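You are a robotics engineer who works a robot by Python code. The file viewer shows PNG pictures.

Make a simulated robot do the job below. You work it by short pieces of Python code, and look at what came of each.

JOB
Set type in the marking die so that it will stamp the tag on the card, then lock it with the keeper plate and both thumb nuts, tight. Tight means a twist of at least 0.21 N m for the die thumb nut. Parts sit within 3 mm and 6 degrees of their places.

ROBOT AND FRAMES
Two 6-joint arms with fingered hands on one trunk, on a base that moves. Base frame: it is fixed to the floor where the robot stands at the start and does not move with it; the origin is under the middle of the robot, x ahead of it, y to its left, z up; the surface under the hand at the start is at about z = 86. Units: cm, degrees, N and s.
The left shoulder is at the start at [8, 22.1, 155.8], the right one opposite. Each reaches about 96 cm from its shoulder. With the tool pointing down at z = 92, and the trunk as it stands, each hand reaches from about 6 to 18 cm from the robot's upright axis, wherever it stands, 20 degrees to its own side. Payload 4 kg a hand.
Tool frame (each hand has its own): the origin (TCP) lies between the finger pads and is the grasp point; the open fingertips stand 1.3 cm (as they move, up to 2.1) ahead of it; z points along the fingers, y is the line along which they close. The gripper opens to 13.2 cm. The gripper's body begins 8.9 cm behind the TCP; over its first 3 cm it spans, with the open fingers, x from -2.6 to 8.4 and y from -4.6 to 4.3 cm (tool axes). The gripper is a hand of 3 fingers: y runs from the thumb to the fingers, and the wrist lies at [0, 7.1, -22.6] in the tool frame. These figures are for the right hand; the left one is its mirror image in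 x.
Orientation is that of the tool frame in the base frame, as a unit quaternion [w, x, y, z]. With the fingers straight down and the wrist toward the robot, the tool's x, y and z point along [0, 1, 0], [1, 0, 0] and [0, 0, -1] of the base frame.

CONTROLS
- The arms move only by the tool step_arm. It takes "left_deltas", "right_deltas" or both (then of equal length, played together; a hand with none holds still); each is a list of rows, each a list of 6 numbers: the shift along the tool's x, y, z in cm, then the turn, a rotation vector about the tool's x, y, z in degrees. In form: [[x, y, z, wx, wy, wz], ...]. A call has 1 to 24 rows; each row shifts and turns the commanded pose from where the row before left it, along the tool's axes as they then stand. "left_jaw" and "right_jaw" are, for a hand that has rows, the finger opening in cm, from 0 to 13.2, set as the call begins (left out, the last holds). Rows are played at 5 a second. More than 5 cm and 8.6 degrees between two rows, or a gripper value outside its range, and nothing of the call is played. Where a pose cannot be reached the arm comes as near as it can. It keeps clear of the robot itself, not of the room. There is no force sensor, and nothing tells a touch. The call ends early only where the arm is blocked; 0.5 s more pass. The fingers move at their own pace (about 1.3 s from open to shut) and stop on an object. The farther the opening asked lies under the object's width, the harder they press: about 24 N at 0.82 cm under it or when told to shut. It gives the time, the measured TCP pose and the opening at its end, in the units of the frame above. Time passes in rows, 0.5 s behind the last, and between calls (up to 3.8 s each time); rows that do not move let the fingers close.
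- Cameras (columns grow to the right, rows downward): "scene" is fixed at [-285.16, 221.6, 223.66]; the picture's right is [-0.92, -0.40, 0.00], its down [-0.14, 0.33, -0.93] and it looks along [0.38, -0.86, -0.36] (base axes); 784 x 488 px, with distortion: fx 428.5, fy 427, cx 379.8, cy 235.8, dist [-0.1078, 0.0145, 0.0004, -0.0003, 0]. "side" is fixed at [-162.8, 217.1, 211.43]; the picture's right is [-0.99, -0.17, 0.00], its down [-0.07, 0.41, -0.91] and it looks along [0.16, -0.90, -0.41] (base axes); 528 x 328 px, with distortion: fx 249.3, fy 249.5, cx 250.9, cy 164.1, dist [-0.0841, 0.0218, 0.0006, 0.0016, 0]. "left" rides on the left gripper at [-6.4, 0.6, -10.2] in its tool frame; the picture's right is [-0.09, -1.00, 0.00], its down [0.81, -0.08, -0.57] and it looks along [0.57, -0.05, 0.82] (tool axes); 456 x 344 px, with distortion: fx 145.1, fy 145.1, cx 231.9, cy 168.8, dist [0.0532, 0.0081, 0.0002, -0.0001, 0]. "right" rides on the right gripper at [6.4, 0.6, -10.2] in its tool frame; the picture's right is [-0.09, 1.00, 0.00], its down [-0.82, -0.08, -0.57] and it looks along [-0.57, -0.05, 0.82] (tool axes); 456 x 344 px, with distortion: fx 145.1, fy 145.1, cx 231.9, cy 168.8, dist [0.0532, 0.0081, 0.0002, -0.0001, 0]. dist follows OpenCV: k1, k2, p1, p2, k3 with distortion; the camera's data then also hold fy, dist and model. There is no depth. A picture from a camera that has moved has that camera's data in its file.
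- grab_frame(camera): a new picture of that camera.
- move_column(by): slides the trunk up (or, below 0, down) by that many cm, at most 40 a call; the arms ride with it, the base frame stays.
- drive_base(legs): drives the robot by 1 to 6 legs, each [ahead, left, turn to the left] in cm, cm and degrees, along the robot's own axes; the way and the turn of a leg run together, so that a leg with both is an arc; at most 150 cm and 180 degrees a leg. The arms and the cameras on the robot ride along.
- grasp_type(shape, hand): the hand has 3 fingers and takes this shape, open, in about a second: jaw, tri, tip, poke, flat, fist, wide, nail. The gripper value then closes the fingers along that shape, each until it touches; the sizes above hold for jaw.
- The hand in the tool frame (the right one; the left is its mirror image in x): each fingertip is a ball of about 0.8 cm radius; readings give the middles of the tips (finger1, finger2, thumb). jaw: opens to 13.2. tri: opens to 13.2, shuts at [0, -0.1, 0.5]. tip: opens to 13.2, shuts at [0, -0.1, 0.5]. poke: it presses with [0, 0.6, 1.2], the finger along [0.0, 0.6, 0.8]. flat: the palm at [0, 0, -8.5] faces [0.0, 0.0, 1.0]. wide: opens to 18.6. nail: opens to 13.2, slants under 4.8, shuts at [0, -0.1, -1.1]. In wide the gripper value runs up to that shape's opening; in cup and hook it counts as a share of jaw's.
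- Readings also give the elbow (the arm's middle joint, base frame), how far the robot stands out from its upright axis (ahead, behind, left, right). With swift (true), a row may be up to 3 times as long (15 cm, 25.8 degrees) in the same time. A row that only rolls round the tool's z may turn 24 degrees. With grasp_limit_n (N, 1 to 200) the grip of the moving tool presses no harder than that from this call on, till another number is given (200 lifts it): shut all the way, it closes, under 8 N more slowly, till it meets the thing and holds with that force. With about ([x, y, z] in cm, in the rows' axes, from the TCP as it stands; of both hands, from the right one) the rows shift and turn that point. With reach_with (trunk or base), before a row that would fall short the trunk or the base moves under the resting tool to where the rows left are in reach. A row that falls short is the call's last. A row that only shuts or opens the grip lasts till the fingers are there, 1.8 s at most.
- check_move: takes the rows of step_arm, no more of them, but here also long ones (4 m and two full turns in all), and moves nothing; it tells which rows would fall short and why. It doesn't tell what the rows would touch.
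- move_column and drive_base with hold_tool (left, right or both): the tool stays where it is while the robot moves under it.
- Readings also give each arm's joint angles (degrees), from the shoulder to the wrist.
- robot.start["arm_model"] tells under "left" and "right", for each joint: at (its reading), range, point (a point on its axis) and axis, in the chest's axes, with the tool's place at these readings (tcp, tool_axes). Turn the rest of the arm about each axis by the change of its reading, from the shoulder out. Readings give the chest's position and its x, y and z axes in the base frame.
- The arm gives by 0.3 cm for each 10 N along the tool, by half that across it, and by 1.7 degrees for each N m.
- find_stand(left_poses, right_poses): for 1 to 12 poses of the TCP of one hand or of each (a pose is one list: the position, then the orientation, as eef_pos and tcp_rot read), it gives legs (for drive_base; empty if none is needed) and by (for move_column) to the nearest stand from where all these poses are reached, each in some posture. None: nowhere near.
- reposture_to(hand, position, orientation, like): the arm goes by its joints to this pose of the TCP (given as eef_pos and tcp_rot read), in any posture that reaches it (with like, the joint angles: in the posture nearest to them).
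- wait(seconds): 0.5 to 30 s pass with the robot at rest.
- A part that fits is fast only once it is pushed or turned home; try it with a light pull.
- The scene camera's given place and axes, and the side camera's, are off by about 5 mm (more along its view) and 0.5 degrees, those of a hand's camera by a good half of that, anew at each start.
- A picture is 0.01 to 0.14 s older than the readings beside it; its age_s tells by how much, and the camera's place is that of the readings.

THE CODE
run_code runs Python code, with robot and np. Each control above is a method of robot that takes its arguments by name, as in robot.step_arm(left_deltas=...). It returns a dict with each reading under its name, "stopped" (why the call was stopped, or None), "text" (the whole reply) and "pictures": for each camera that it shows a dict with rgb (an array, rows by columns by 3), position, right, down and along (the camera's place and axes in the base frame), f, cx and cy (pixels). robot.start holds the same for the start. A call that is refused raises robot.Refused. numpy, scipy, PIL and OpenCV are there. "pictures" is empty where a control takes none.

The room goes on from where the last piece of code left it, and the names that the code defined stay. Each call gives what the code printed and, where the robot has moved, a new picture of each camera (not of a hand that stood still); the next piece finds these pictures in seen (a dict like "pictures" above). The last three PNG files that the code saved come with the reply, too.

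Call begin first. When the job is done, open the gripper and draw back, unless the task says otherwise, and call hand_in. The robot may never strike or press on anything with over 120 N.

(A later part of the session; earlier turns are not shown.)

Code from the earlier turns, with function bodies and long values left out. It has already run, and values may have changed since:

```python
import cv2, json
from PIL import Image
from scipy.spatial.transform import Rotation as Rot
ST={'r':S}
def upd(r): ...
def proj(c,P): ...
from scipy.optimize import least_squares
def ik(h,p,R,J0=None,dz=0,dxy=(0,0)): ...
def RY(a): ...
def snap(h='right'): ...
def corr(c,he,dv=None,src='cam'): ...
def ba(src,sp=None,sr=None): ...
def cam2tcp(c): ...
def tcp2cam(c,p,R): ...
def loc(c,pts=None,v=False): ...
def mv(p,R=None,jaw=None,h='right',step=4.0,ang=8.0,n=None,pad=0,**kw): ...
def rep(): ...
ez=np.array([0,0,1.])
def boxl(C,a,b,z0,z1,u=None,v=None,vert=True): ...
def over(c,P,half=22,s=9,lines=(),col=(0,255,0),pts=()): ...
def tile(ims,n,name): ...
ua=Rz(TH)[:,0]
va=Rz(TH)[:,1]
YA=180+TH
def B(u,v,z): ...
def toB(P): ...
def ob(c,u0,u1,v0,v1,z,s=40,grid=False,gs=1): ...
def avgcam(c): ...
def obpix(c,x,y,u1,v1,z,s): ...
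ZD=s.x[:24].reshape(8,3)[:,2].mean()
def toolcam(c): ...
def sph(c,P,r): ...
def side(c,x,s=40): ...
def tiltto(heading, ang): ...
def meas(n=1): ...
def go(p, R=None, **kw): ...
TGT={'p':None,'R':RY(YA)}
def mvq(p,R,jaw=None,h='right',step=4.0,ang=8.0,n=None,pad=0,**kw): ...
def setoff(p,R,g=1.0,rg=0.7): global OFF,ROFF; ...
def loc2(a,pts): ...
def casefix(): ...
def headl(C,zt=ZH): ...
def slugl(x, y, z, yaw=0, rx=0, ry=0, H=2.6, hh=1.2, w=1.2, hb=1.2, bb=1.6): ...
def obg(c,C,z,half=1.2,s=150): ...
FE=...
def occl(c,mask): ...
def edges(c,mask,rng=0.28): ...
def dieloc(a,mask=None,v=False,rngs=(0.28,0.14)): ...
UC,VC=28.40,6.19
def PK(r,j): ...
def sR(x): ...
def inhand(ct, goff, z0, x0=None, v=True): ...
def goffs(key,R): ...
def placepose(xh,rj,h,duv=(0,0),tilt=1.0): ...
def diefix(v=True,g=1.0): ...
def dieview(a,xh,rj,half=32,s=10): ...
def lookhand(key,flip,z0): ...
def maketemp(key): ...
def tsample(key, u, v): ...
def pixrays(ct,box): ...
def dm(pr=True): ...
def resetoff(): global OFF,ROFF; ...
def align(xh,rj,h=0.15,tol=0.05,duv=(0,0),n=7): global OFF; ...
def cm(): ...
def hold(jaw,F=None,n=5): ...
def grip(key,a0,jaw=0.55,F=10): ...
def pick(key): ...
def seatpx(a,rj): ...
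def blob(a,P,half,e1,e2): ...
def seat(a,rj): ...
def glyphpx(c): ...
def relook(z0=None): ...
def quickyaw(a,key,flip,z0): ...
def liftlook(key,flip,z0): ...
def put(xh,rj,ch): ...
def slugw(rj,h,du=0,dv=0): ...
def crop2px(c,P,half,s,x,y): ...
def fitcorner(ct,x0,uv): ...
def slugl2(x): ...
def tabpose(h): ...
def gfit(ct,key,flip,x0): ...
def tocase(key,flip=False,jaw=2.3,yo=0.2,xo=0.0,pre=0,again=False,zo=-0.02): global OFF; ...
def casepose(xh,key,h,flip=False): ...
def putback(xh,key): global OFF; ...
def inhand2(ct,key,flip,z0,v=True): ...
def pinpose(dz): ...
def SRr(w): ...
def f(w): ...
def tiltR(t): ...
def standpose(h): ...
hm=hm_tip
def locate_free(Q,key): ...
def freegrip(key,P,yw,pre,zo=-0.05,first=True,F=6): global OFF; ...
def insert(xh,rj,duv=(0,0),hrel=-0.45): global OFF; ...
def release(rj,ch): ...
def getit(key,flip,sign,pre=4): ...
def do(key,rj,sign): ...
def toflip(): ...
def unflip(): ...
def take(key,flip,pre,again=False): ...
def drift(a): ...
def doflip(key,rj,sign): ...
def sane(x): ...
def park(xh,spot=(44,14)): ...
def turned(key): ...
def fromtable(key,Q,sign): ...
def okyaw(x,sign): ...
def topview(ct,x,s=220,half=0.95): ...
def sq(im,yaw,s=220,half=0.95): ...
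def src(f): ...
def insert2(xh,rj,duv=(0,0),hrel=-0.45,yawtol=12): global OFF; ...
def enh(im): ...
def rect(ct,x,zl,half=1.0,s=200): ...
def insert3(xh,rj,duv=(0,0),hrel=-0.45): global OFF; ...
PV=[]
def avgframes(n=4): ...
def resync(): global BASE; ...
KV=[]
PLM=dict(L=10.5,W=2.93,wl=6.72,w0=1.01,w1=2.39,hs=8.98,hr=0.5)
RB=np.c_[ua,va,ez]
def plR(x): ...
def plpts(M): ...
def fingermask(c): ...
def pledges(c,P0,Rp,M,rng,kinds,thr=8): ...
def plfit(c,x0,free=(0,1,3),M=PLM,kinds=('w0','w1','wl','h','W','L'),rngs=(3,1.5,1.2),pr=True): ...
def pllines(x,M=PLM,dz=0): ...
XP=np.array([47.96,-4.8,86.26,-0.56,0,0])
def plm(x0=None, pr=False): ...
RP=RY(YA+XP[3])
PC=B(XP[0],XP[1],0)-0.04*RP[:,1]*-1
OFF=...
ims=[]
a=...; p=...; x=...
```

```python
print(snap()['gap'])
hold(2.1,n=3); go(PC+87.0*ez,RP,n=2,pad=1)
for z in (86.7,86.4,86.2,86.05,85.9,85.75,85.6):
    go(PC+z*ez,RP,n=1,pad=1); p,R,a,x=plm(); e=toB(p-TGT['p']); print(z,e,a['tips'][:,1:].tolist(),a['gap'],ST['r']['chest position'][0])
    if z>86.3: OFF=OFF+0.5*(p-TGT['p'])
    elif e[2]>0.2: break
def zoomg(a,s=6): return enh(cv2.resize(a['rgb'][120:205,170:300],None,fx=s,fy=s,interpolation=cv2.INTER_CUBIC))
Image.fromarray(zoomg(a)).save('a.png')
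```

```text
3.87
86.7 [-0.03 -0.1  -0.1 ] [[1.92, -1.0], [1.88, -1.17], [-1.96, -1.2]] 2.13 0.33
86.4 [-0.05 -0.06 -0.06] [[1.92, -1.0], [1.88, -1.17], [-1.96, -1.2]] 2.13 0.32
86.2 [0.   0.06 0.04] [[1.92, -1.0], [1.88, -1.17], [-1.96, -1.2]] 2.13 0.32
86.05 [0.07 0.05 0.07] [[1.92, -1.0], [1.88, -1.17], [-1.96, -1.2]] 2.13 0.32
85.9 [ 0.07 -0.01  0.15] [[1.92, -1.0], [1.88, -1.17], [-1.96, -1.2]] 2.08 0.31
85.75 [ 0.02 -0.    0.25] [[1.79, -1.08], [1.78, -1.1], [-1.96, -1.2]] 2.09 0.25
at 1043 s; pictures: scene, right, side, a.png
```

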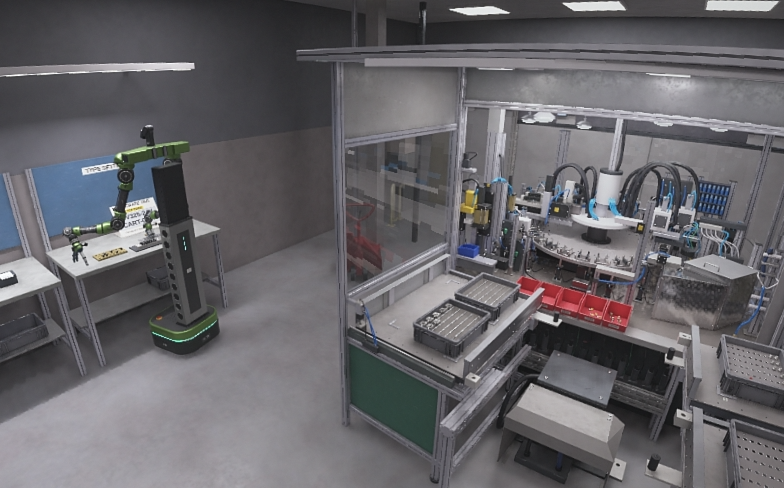

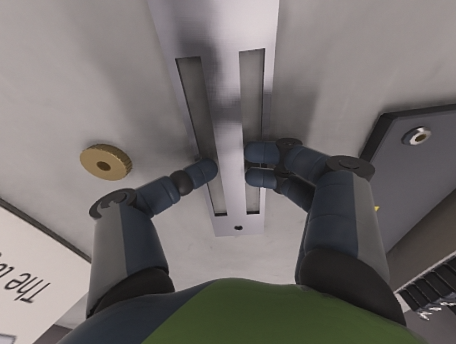

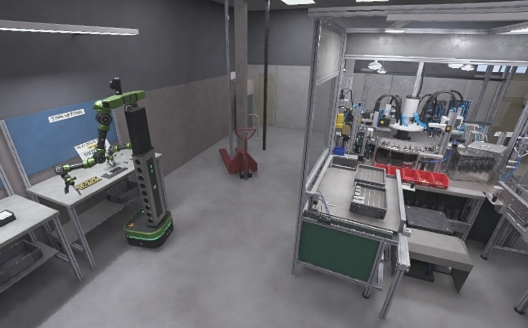

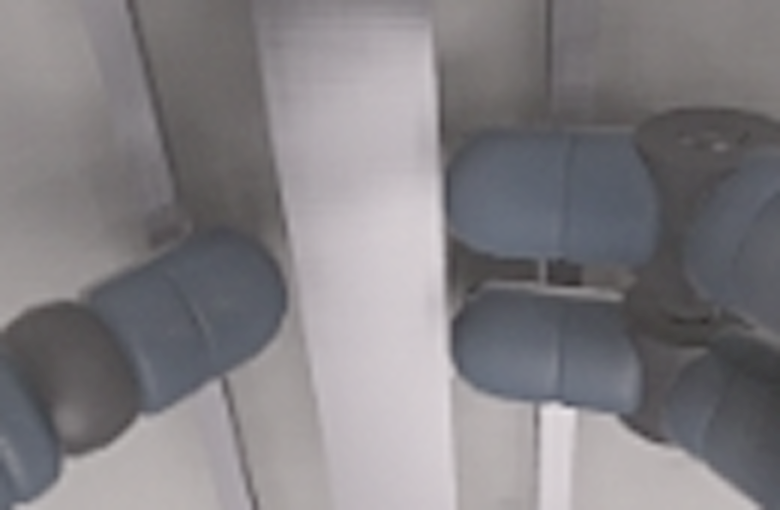

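```python
ims=[]
go(PC+85.6*ez,RP,jaw=1.7,n=1,pad=2,grasp_limit_n=15); p,R,a,x=plm(); print(toB(p-TGT['p']),a['tips'].tolist(),a['gap'],x[:4])
hold(0,15,n=4); p,R,a,x=plm(); print(toB(p-TGT['p']),a['tips'].tolist(),a['gap'],x[:4])
ims.append(zoomg(a,5))
if a['gap']>1.0:
    go(PC+86.7*ez,RP,n=3,pad=2); p,R,a=meas(); x=plfit(a,XP+[0,0,0.3,0,0,0],free=(0,1,2,3,4,5),rngs=(4,2,1.2)); print(toB(p-TGT['p']),a['tips'].tolist(),a['gap'])
    ims.append(zoomg(a,5))
Image.fromarray(np.hstack(ims[-2:])).save('a.png')
```

```text
[-0.07  0.    0.28] [[1.2, 1.46, -1.3], [-1.27, 1.48, -1.19], [-0.07, -1.37, -1.37]] 1.58 [48.   -4.75 86.22 -0.55]
[-0.07  0.    0.3 ] [[1.2, 1.46, -1.3], [-1.27, 1.48, -1.19], [-0.05, -1.29, -1.43]] 1.45 [48.   -4.75 86.22 -0.57]
  plate [48.06 -4.68 86.74 -0.67  0.59  0.43] {'w0': (46, -0.11), 'w1': (42, -0.2), 'wl': (16, 0.03), 'h': (16, -0.38), 'W': (42, -0.08), 'L': (8, -0.07)} rms 0.26
[-0.03  0.13 -0.12] [[1.17, 1.35, -1.07], [-1.15, 1.43, -1.09], [0.02, -1.2, -1.26]] 1.25
at 1046 s; pictures: scene, right, side, a.png
```

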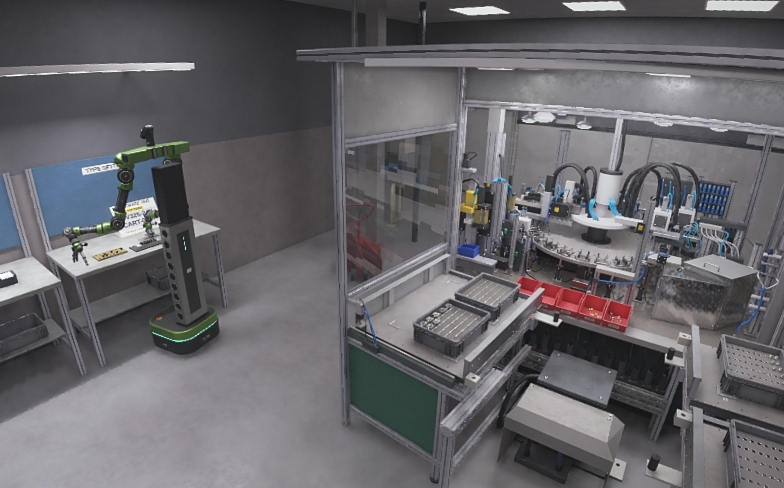

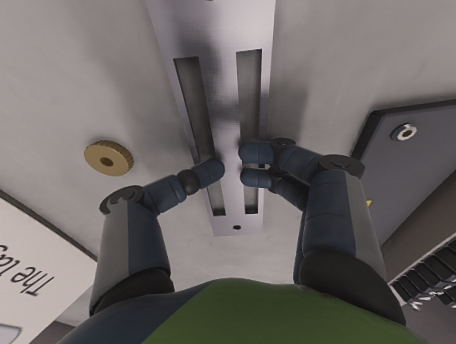

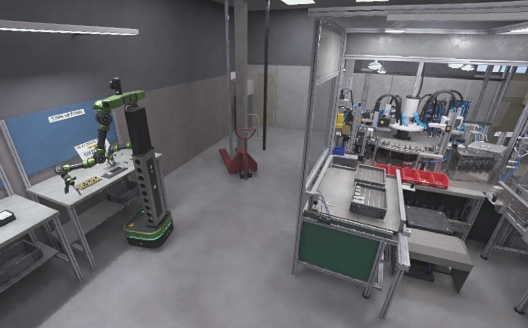

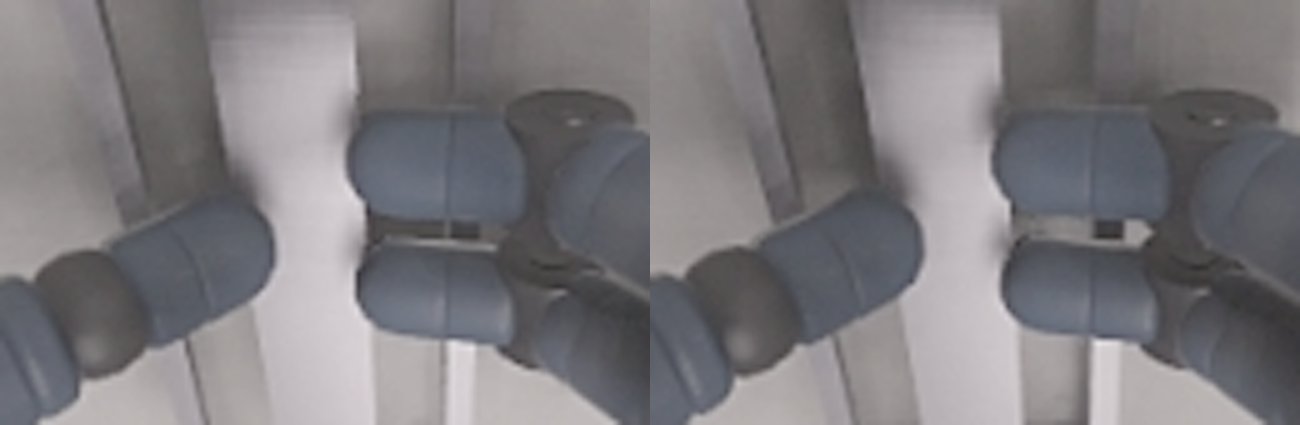

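```python
def inplate(a,x0,pr=True):
    x=plfit(a,x0,free=(0,1,2,3,4,5),rngs=(4,2,1.2),pr=False); p,R=cam2tcp(a)
    t=R.T@(B(*x[:3])-p); rv=Rot.from_matrix((R@RY(YA).T@RB).T@plR(x)).as_rotvec(degrees=True)
    if pr: print('  plate',np.round(x,2),'in tool',t,rv,a['gap'],a['tips'][:,1:].tolist())
    return x,t,R.T@plR(x)
x,t0,Rt0=inplate(a,x)
hold(0,15,n=15); p,R,a=meas(); x,t,Rt=inplate(a,x)
go(PC+87.0*ez,RP,n=2,pad=1); p,R,a=meas(); x,t,Rt=inplate(a,x+[0,0,.3,0,0,0])
hold(0,15,n=15); p,R,a=meas(); x,t,Rt=inplate(a,x)
Image.fromarray(zoomg(a)).save('a.png')
```

```text
plate [48.06 -4.68 86.74 -0.67  0.59  0.43] in tool [ 0.01 -0.17 -0.16] [ 0.81  0.31 -0.19] 1.25 [[1.35, -1.07], [1.43, -1.09], [-1.2, -1.26]]
  plate [48.09 -4.67 86.73 -0.67  0.58  0.17] in tool [ 0.   -0.17 -0.16] [ 0.8   0.05 -0.19] 1.24 [[1.35, -1.07], [1.43, -1.09], [-1.2, -1.26]]
  plate [48.   -4.82 87.07 -0.63  0.58  0.18] in tool [ 0.   -0.17 -0.16] [ 0.8   0.07 -0.18] 1.24 [[1.35, -1.07], [1.43, -1.09], [-1.2, -1.26]]
  plate [47.97 -4.82 87.06 -0.6   0.6  -0.9 ] in tool [ 0.01 -0.14 -0.15] [ 0.82 -1.02 -0.15] 1.2 [[1.35, -1.07], [1.43, -1.09], [-1.2, -1.26]]
at 1053 s; pictures: scene, right, side, a.png
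```

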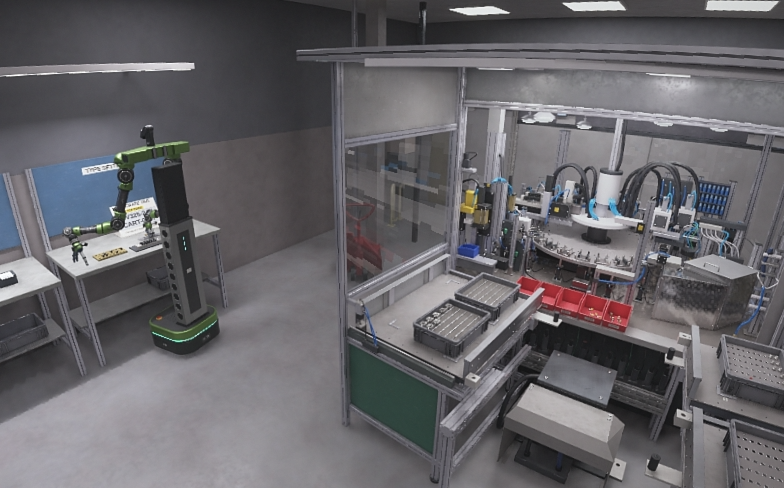

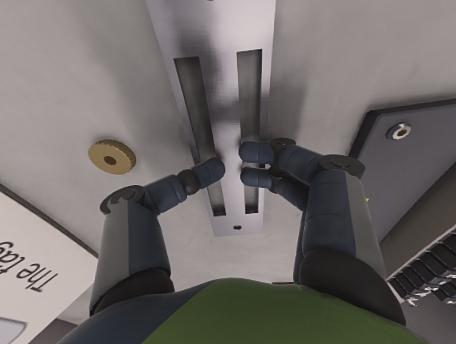

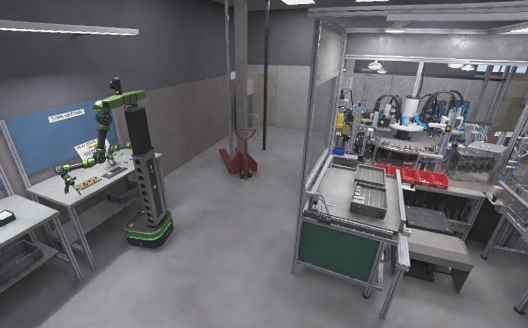

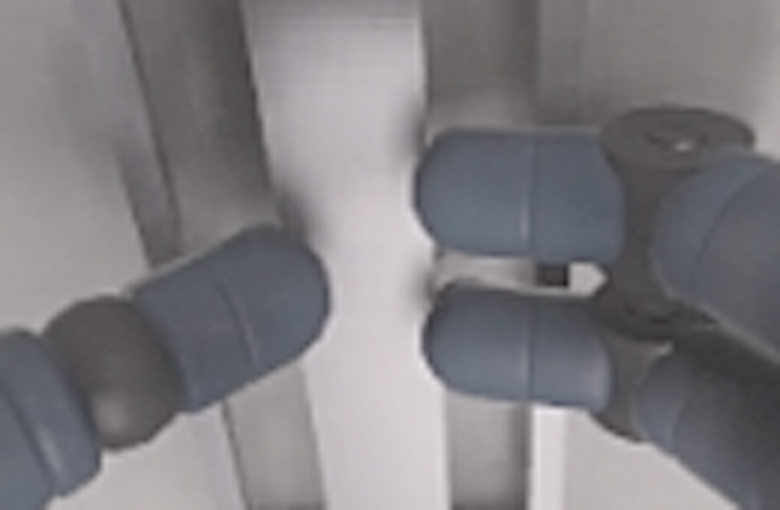

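```python
def brass(c):
    im=c['rgb'].astype(float); return (im[...,0]-im[...,2])/(im.mean(2)+10)
def circ(P,r,n=24,R=np.eye(3)):
    q=[P+R@np.array([r*np.cos(t),r*np.sin(t),0]) for t in np.linspace(0,2*np.pi,n+1)]
    return [(q[i],q[i+1]) for i in range(n)]
NV=[KV[0],KV[1],KV[2],a]
ims=[ob(c,54.5,60.5,-8.5,-2.5,86.7,s=50,grid=True) for c in NV]
Image.fromarray(np.hstack(ims)).save('a.png')
print([toB(c['position']) for c in NV])
print([ik('right',B(57.3,-5.5,z),RP) for z in (86,88,93)])
```

```text
[array([ 46.93, -14.42, 100.69]), array([ 47.05,  -8.34, 100.55]), array([ 47.05,  -2.18, 100.6 ]), array([ 47.24, -11.02,  97.15])]
[(array([  -7.,    5.,    0.,   73.,  -19.,  -42., -149.]), 0.0), (array([  -7.,    5.,    0.,   78.,  -18.,  -46., -151.]), 0.0), (array([  -7.,    3.,    0.,   88.,  -16.,  -54., -155.]), 0.0)]
at 1053 s; pictures: a.png
```

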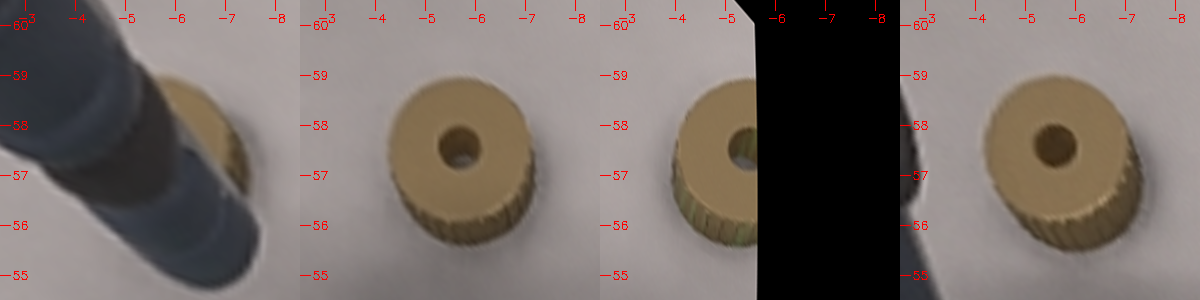

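```python
N1=B(57.52,-5.6,86.76)
go(PC+87.45*ez,RP,n=2)
PN=np.r_[N1[:2],0]-RP@np.array([0,-0.16,0])
go(PN+87.45*ez,RP,step=0.8,pad=1); p,R,a=meas(); x,t,Rt=inplate(a,np.r_[toB(p+R@t)[:3],x[3:]])
ims=[zoomg(a,5)]
for z in (87.2,87.05,86.9,86.75):
    go(PN+z*ez,RP,n=1,pad=1); p,R,a=meas(); print(z,toB(p-TGT['p'])); x,t,Rt=inplate(a,np.r_[toB(p+R@t)[:3],x[3:]])
    if x[2]<87.2 and (p-TGT['p'])[2]>0.1: break
ims.append(zoomg(a,5))
Image.fromarray(np.hstack(ims)).save('a.png')
```

```text
plate [57.51 -5.6  87.47 -0.69  0.58 -1.07] in tool [ 0.   -0.13 -0.14] [ 0.79 -1.35 -0.17] 1.19 [[1.47, -1.1], [1.43, -1.09], [-1.2, -1.26]]
87.2 [ 0.13 -0.05  0.03]
  plate [57.62 -5.65 87.36 -0.68  0.58 -1.2 ] in tool [ 0.   -0.13 -0.13] [ 0.82 -1.32 -0.17] 1.19 [[1.47, -1.1], [1.43, -1.09], [-1.2, -1.26]]
87.05 [0.2  0.04 0.02]
  plate [57.69 -5.57 87.2  -0.65  0.65 -1.1 ] in tool [ 0.   -0.13 -0.13] [ 0.85 -1.18 -0.17] 1.2 [[1.37, -1.1], [1.43, -1.09], [-1.2, -1.26]]
86.9 [0.12 0.08 0.12]
  plate [57.63 -5.52 87.17 -0.6   0.36 -0.16] in tool [ 0.   -0.15 -0.15] [ 0.62 -0.22 -0.15] 1.24 [[1.37, -1.1], [1.43, -1.09], [-1.2, -1.26]]
at 1059 s; pictures: scene, right, side, a.png
```

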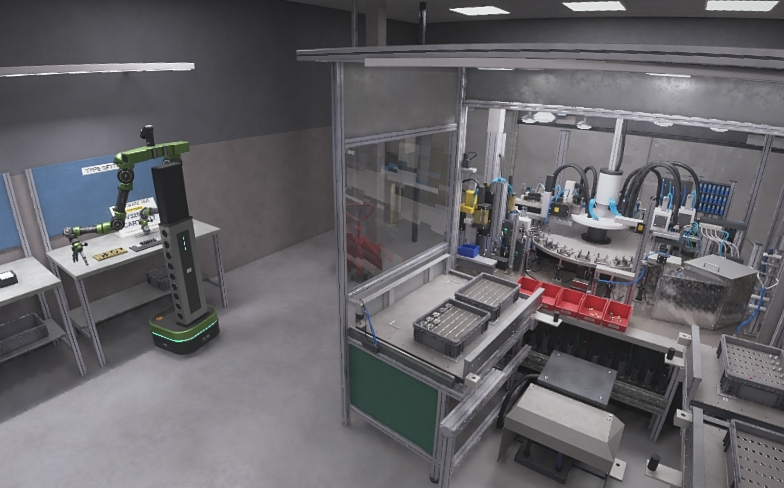

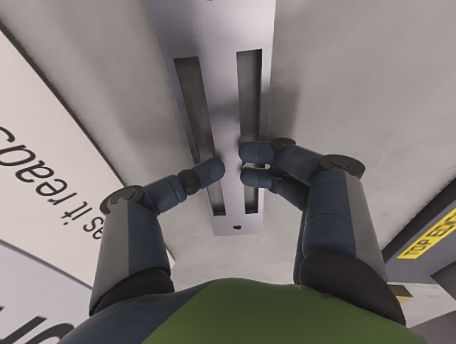

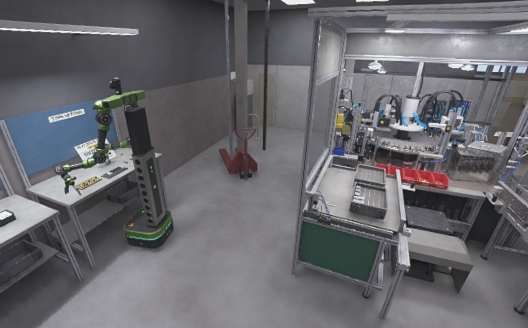

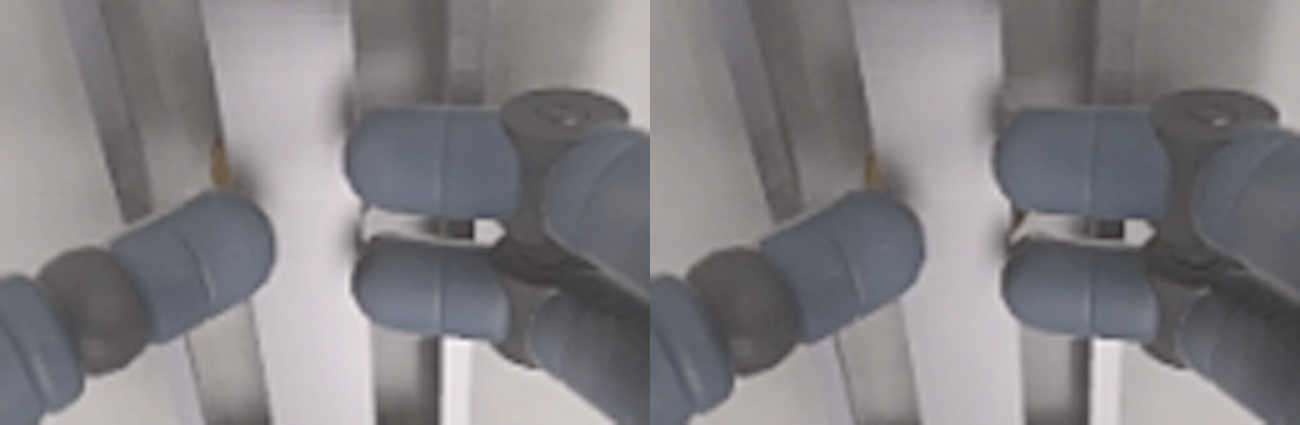

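```python
go(PN+87.02*ez,RP,n=1); hold(1.8,n=3); go(PN+89.3*ez,RP,step=0.6,pad=1)
p,R,a=meas(); x=plfit(a,x,free=(0,1,2,3,4,5))
c=seen['right'] if False else a
Image.fromarray(ob(a,50,75,-20,15,85.86,s=25,grid=True)).save('a.png')
```

```text
plate [57.6  -5.46 87.19 -0.6   0.26 -0.37] {'w0': (52, -0.09), 'w1': (35, -0.2), 'wl': (16, 0.02), 'h': (23, -0.24), 'W': (35, -0.01), 'L': (6, -0.06)} rms 0.23
at 1062 s; pictures: scene, right, side, a.png
```

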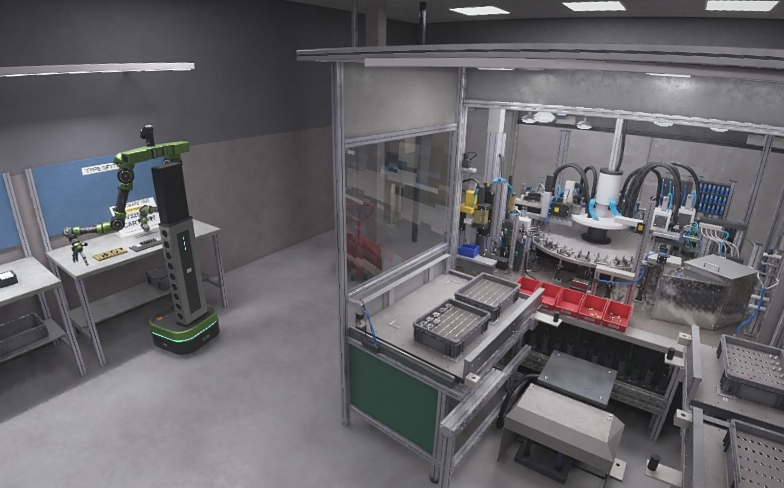

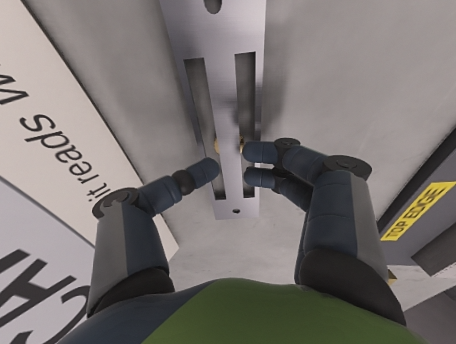

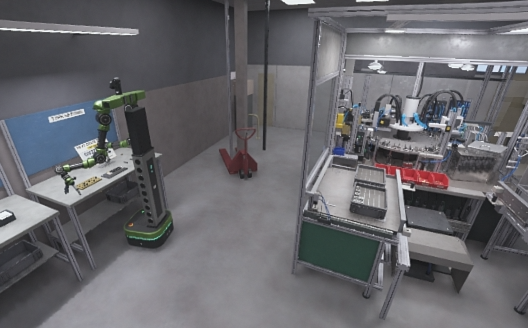

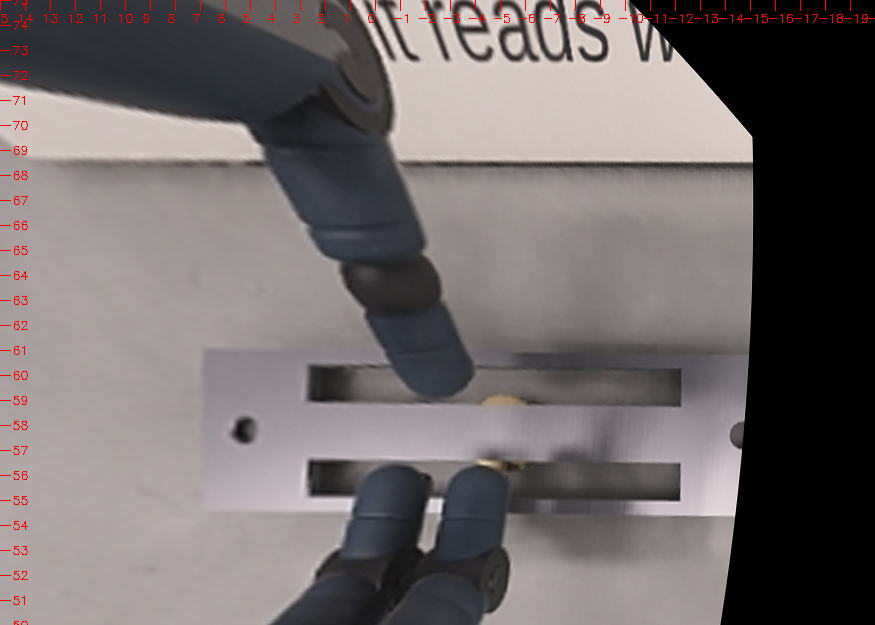

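```python
XP=np.array([57.61,-5.49,87.17,-0.6,0,0])
go(B(53,-5.5,91),RP); upd(robot.grasp_type(shape='tip',hand='right')); hold(7.0,n=4)
PC=B(XP[0],XP[1],0)+0.04*RP[:,1]
go(PC+89.5*ez,RP,pad=1)
for z in (88.3,87.9,87.7,87.55):
    go(PC+z*ez,RP,n=2,pad=1); p,R,a,x=plm(); e=toB(p-TGT['p']); print(z,e,a['tips'][:,1:].tolist(),a['gap'],ST['r']['chest position'][0])
    if z>87.6: OFF=OFF+0.5*(p-TGT['p'])
hold(6.1,20,n=3); hold(0,20,n=4); p,R,a=meas(); x,t,Rt=inplate(a,XP); print(toB(p-TGT['p']))
Image.fromarray(enh(cv2.resize(a['rgb'][100:215,150:320],None,fx=5,fy=5,interpolation=cv2.INTER_CUBIC))).save('a.png')
```

```text
88.3 [ 0.07 -0.01 -0.01] [[4.26, 0.46], [4.3, 0.46], [-4.36, 0.42]] 6.96 0.32
87.9 [-0.07  0.12 -0.03] [[4.26, 0.46], [4.3, 0.46], [-4.36, 0.42]] 6.96 0.31
87.7 [-0.01  0.05 -0.06] [[4.26, 0.46], [4.3, 0.46], [-4.36, 0.42]] 6.96 0.31
87.55 [-0.    0.05  0.09] [[4.26, 0.46], [4.3, 0.46], [-4.36, 0.42]] 6.96 0.3
  plate [57.59 -5.5  87.21 -0.67  0.25 -0.37] in tool [0.05 0.03 0.45] [ 0.49 -0.61 -0.16] 5.3 [[3.44, 0.54], [3.5, 0.52], [-3.4, 0.33]]
[0.05 0.04 0.11]
at 1073 s; pictures: scene, right, side, a.png
```

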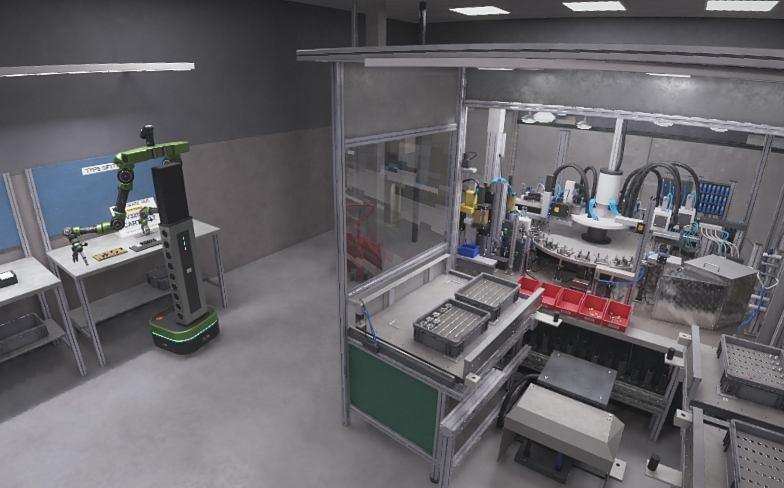

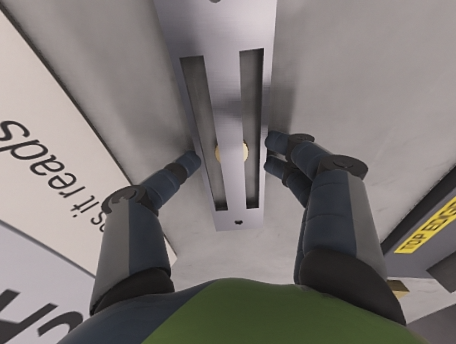

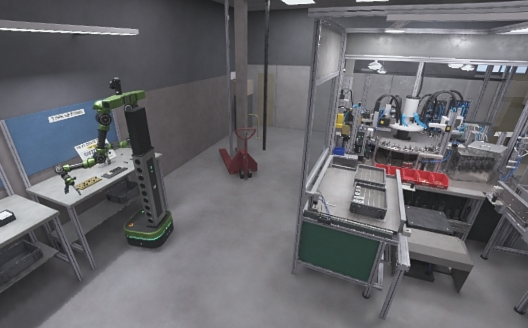

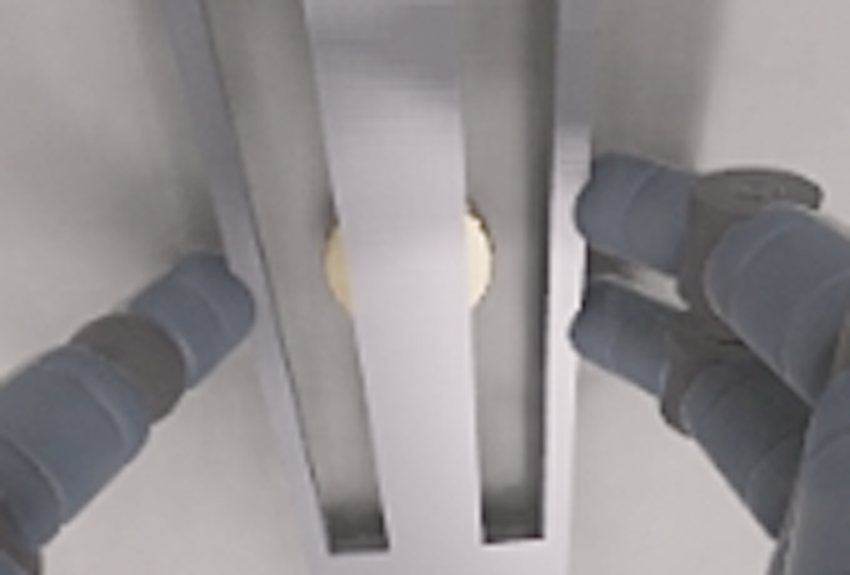

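```python
go(PC+88.6*ez,RP,n=3,pad=1); p,R,a=meas(); x,t,Rt=inplate(a,np.r_[toB(p+R@t)[:3],x[3:]])
hold(0,20,n=15); p,R,a=meas(); x,t,Rt=inplate(a,x)
go(PC+88.6*ez-3*ua,RP,n=2); go(PC+88.6*ez,RP,n=2,pad=1); p,R,a=meas(); x,t,Rt=inplate(a,x)
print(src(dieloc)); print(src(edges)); print(len(FE))
```

```text
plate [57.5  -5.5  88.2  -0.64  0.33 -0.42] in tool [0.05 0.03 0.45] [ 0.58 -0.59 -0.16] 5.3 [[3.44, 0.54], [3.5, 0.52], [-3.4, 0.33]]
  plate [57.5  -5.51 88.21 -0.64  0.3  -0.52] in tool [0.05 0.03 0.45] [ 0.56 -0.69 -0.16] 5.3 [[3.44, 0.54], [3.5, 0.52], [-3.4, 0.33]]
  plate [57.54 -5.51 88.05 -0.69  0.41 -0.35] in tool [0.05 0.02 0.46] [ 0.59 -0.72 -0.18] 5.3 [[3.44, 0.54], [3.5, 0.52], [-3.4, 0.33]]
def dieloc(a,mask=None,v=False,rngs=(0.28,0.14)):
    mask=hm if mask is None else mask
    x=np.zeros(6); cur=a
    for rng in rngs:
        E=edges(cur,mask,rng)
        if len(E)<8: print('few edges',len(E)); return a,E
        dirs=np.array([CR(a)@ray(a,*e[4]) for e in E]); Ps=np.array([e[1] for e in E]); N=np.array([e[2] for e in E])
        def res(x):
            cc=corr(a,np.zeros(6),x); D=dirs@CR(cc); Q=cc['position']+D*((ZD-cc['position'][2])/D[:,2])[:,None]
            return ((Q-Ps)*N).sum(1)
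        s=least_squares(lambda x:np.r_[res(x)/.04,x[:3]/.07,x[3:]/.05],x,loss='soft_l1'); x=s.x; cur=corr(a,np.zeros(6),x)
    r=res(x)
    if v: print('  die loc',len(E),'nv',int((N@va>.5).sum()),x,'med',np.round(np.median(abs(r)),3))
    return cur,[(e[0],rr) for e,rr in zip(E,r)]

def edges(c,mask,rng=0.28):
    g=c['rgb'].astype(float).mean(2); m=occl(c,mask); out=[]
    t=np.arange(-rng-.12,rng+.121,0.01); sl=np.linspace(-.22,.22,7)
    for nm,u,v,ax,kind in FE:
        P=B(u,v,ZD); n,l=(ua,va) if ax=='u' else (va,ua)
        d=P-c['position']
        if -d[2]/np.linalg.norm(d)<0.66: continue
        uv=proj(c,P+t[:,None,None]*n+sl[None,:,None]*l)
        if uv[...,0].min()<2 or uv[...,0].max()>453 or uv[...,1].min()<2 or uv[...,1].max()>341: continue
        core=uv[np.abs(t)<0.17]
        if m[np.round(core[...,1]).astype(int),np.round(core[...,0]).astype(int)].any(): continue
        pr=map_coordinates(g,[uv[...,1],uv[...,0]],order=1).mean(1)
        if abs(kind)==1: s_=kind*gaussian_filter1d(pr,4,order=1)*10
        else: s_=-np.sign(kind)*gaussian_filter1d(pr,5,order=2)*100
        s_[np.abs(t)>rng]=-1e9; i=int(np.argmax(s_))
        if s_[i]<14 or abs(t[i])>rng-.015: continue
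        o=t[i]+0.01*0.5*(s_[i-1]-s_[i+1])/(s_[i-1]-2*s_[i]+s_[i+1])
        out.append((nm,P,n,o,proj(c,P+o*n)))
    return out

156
at 1079 s; pictures: scene, right, side
```

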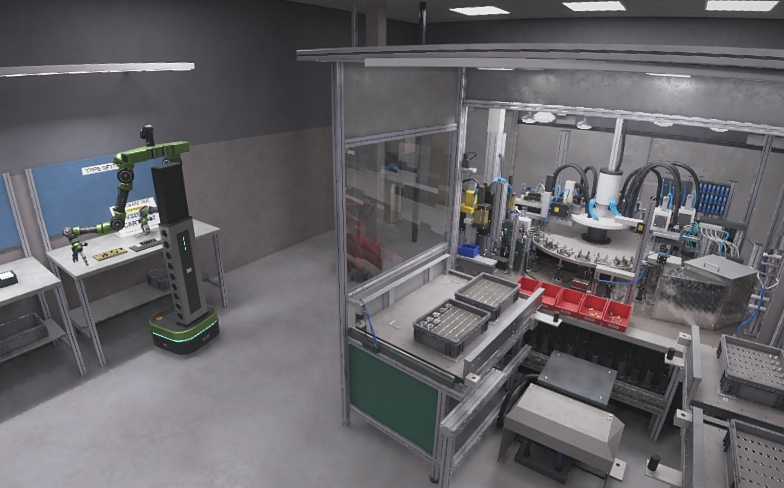

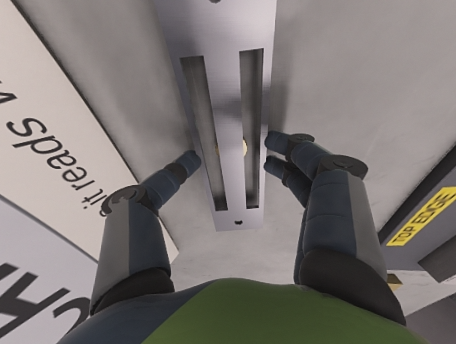

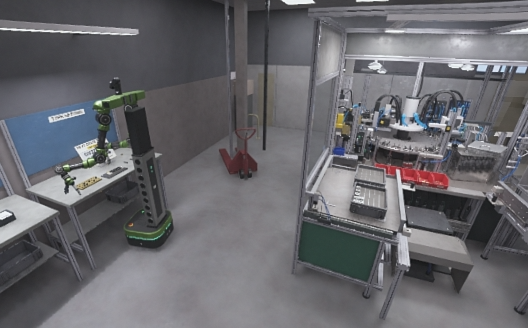

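```python
def obl(c,u0,u1,v0,v1,z,s,lines):
    im=enh(ob(c,u0,u1,v0,v1,z,s=s))
    for a_,b_ in lines:
        q=[toB(k) for k in (a_,b_)]; q=[(int(((v1-k[1])*s-.5)*16),int(((u1-k[0])*s-.5)*16)) for k in q]
        cv2.line(im,q[0],q[1],(0,255,0),1,cv2.LINE_AA,4)
    return im
XD=np.array([UC,VC+0.01,ZD+1.36,0,0,0])
L=pllines(XD)
i1=obl(PV[0],25,31.8,5,17.5,ZD+1.36,70,L); i2=obl(PV[2],25,31.8,-4,8.5,ZD+1.36,70,L)
Image.fromarray(np.vstack([i1,i2])).save('a.png')
print([toB(c['position']) for c in PV])
```

```text
[array([ 27.73,   8.13, 104.11]), array([ 27.6 ,   4.13, 104.13]), array([ 27.5 ,   0.07, 104.31])]
at 1079 s; pictures: a.png
```

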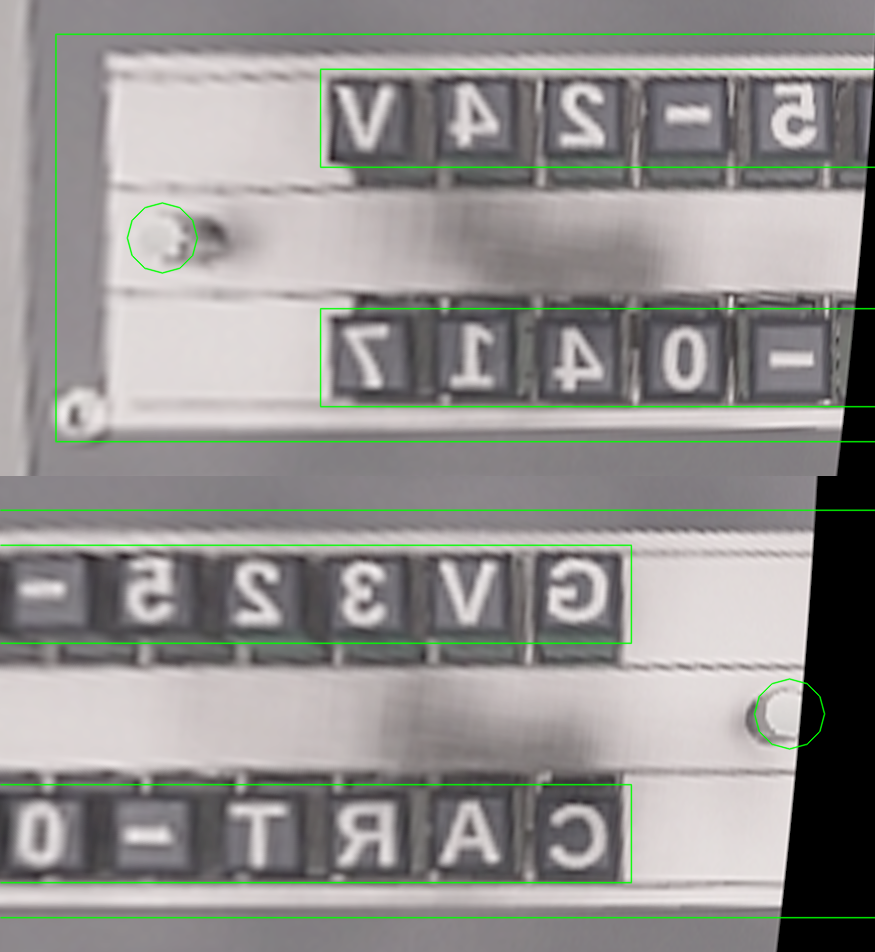

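```python
tH=np.array([0.05,0.025,0.455]); RH=Rt.copy()
def plpose(x,R_=None):
    # hand pose that puts the plate at x
    R=plR(x)@RH.T; return B(*x[:3])-R@tH,R
go(PC+93.2*ez,RP,step=1.2)
go(*plpose(np.array([35.5,VC+3,92.7,0,0,0])),step=2,pad=2)
p,R,a=meas(); x,t,Rt=inplate(a,np.r_[toB(p+R@tH)[:3],0,0,0])
print(toB(p-TGT['p']),Rot.from_matrix(R@TGT['R'].T).as_rotvec(degrees=True),ST['r']['right_joint angles'])
m0=np.zeros_like(hm)
a2,E=dieloc(a,mask=m0,v=True); p2,R2=cam2tcp(a2); print(toB(p2-p),Rot.from_matrix(R2@R.T).as_rotvec(degrees=True))
Image.fromarray(obl(a2,24,33,-4,17.5,ZD+1.36,45,pllines(XD))).save('a.png')
```

```text
plate [35.51  8.98 92.82 -0.17  0.02  0.13] in tool [0.04 0.02 0.47] [ 0.83 -0.54 -0.21] 5.3 [[3.44, 0.54], [3.5, 0.52], [-3.4, 0.33]]
[ 0.01 -0.22  0.13] [-0.22 -0.   -0.15] [-47.8, -8.6, 0.0, 101.3, -35.3, -74.4, -115.9]
  die loc 15 nv 2 [ 0.1   0.01  0.    0.01 -0.01  0.01] med 0.016
[0.09 0.03 0.  ] [ 0.01 -0.01  0.01]
at 1084 s; pictures: scene, right, side, a.png
```

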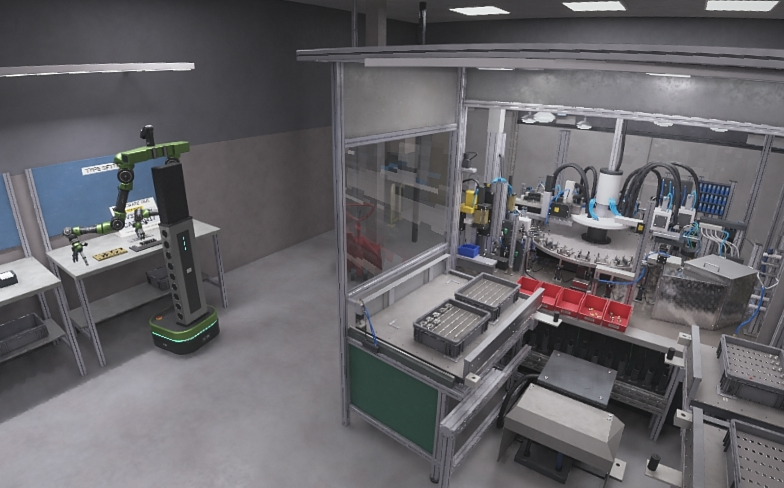

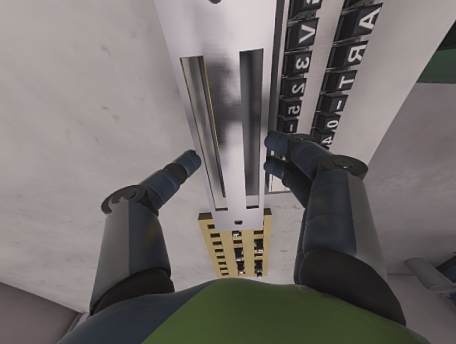

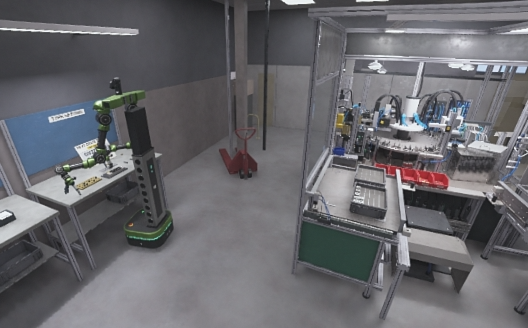

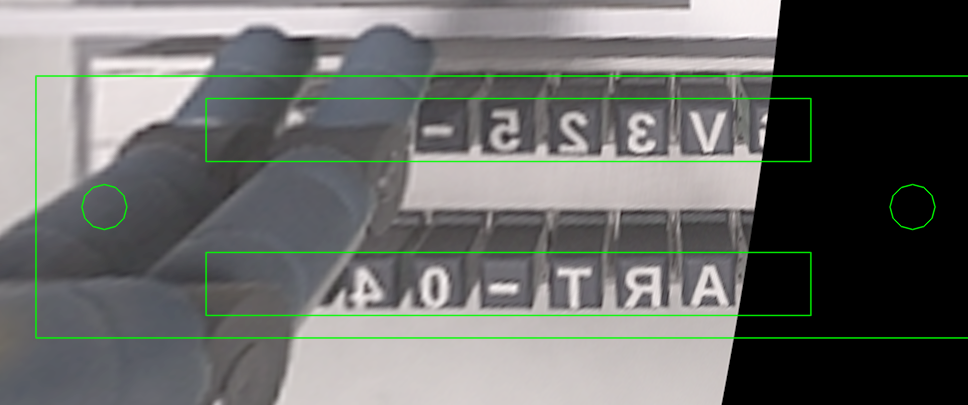

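```python
ZGL=ZD+1.47
def gpatch(c,P,half,s=50):
    t=(np.arange(int(2*half*s))+.5)/s-half; U,V=np.meshgrid(t,t,indexing='ij')
    uv=proj(c,(P+U[...,None]*ua+V[...,None]*va).reshape(-1,3)).reshape(U.shape+(2,)).astype(np.float32)
    return cv2.remap(c['rgb'].astype(np.float32).mean(2),uv[...,0],uv[...,1],cv2.INTER_CUBIC),uv
GT={}
for r_ in (0,1):
    for j in range(9):
        P=PK(r_,j)+1.47*ez; c=min(PV,key=lambda c:abs(toB(c['position'])[1]+1.0-toB(P)[1])); GT[(r_,j)]=gpatch(c,P,0.46)[0]
def greg(a,pr=True):
    fm=fingermask(a); O=[]
    for k,T in GT.items():
        P=PK(*k)+1.47*ez; I,uv=gpatch(a,P,0.86)
        if uv[...,1].min()<1: continue
        if toB(P)[1]-toB(a['position'])[1]>11.5: continue
        M=cv2.matchTemplate(I,T,cv2.TM_CCOEFF_NORMED); i,j=np.unravel_index(M.argmax(),M.shape)
        if M[i,j]<0.8 or min(i,j)==0 or max(i,j)==M.shape[0]-1: continue
        sub=lambda m0,m1,m2:0.5*(m0-m2)/(m0-2*m1+m2)
        O.append((k[0],k[1],toB(P)[0]-UC,toB(P)[1]-VC,(i+sub(*M[i-1:i+2,j])-20)/50,(j+sub(*M[i,j-1:j+2])-20)/50))
    O=np.array(O); cb=toB(a['position'])-[UC,VC,ZGL]
    def f(w): # shift of the die as seen by this camera: du,dv,yaw,dz
        th=np.radians(w[2]); k=w[3]/cb[2]
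        return np.r_[(w[0]-th*O[:,3]+k*(O[:,2]-cb[0])-O[:,4])/.02,(w[1]+th*O[:,2]+k*(O[:,3]-cb[1])-O[:,5])/.025,w[3]/.1]
    s=least_squares(f,np.zeros(4),loss='soft_l1')
    if pr: print('  glyphs',len(O),np.round(s.x,3),'rms',np.round(np.sqrt(np.mean(f(s.x)[:-1]**2))*.022,3))
    return s.x
def rel(pr=True):
    p,R,a=meas(); x0=np.r_[toB(p+R@tH),0,0,0]; Rr=RB.T@R@RH; rv=Rot.from_matrix(Rr).as_rotvec(degrees=True); x0[3:]=rv[[2,0,1]]
    x=plfit(a,x0,free=(0,1,2,3,4,5),kinds=('w0','w1','wl','h','W','L'),rngs=(1.5,1.2),pr=False); w=greg(a,False)
    d=np.array([x[0]-UC-w[0],x[1]-VC-w[1],x[2]-0.4-ZD-w[3],x[3]-w[2],x[4],x[5]])
    d0=np.array([x0[0]-UC-w[0],x0[1]-VC-w[1],x0[2]-0.4-ZD-w[3],x0[3]-w[2],x0[4],x0[5]])
    if pr: print('  fit',d,'| by grip',d0,'| die',w,'| err',toB(p-TGT['p']),ST['r']['chest position'][0])
    return d,d0,a,x
XT=np.array([UC,VC,ZD+0.4,0,0,0]); DX=np.zeros(6)
def plgo(h,extra=0,**kw):
    x=XT+DX+extra; x[2]+=h; return go(*plpose(x),**kw)
plgo(3.0,step=1.5); plgo(2.1,n=3,pad=2)
d,d0,a,x=rel()
Image.fromarray(over(a,B(UC,VC-2,ZD+2),half=110,s=4,lines=pllines(x))).save('a.png')
```

```text
fit [ 0.08 -0.17  2.06 -0.18  0.13 -0.31] | by grip [ 0.08 -0.18  2.09 -0.14 -0.19  0.08] | die [-0.02  0.05  0.02  0.09] | err [ 0.06 -0.12  0.08] 0.25
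at 1086 s; pictures: scene, right, side, a.png
```

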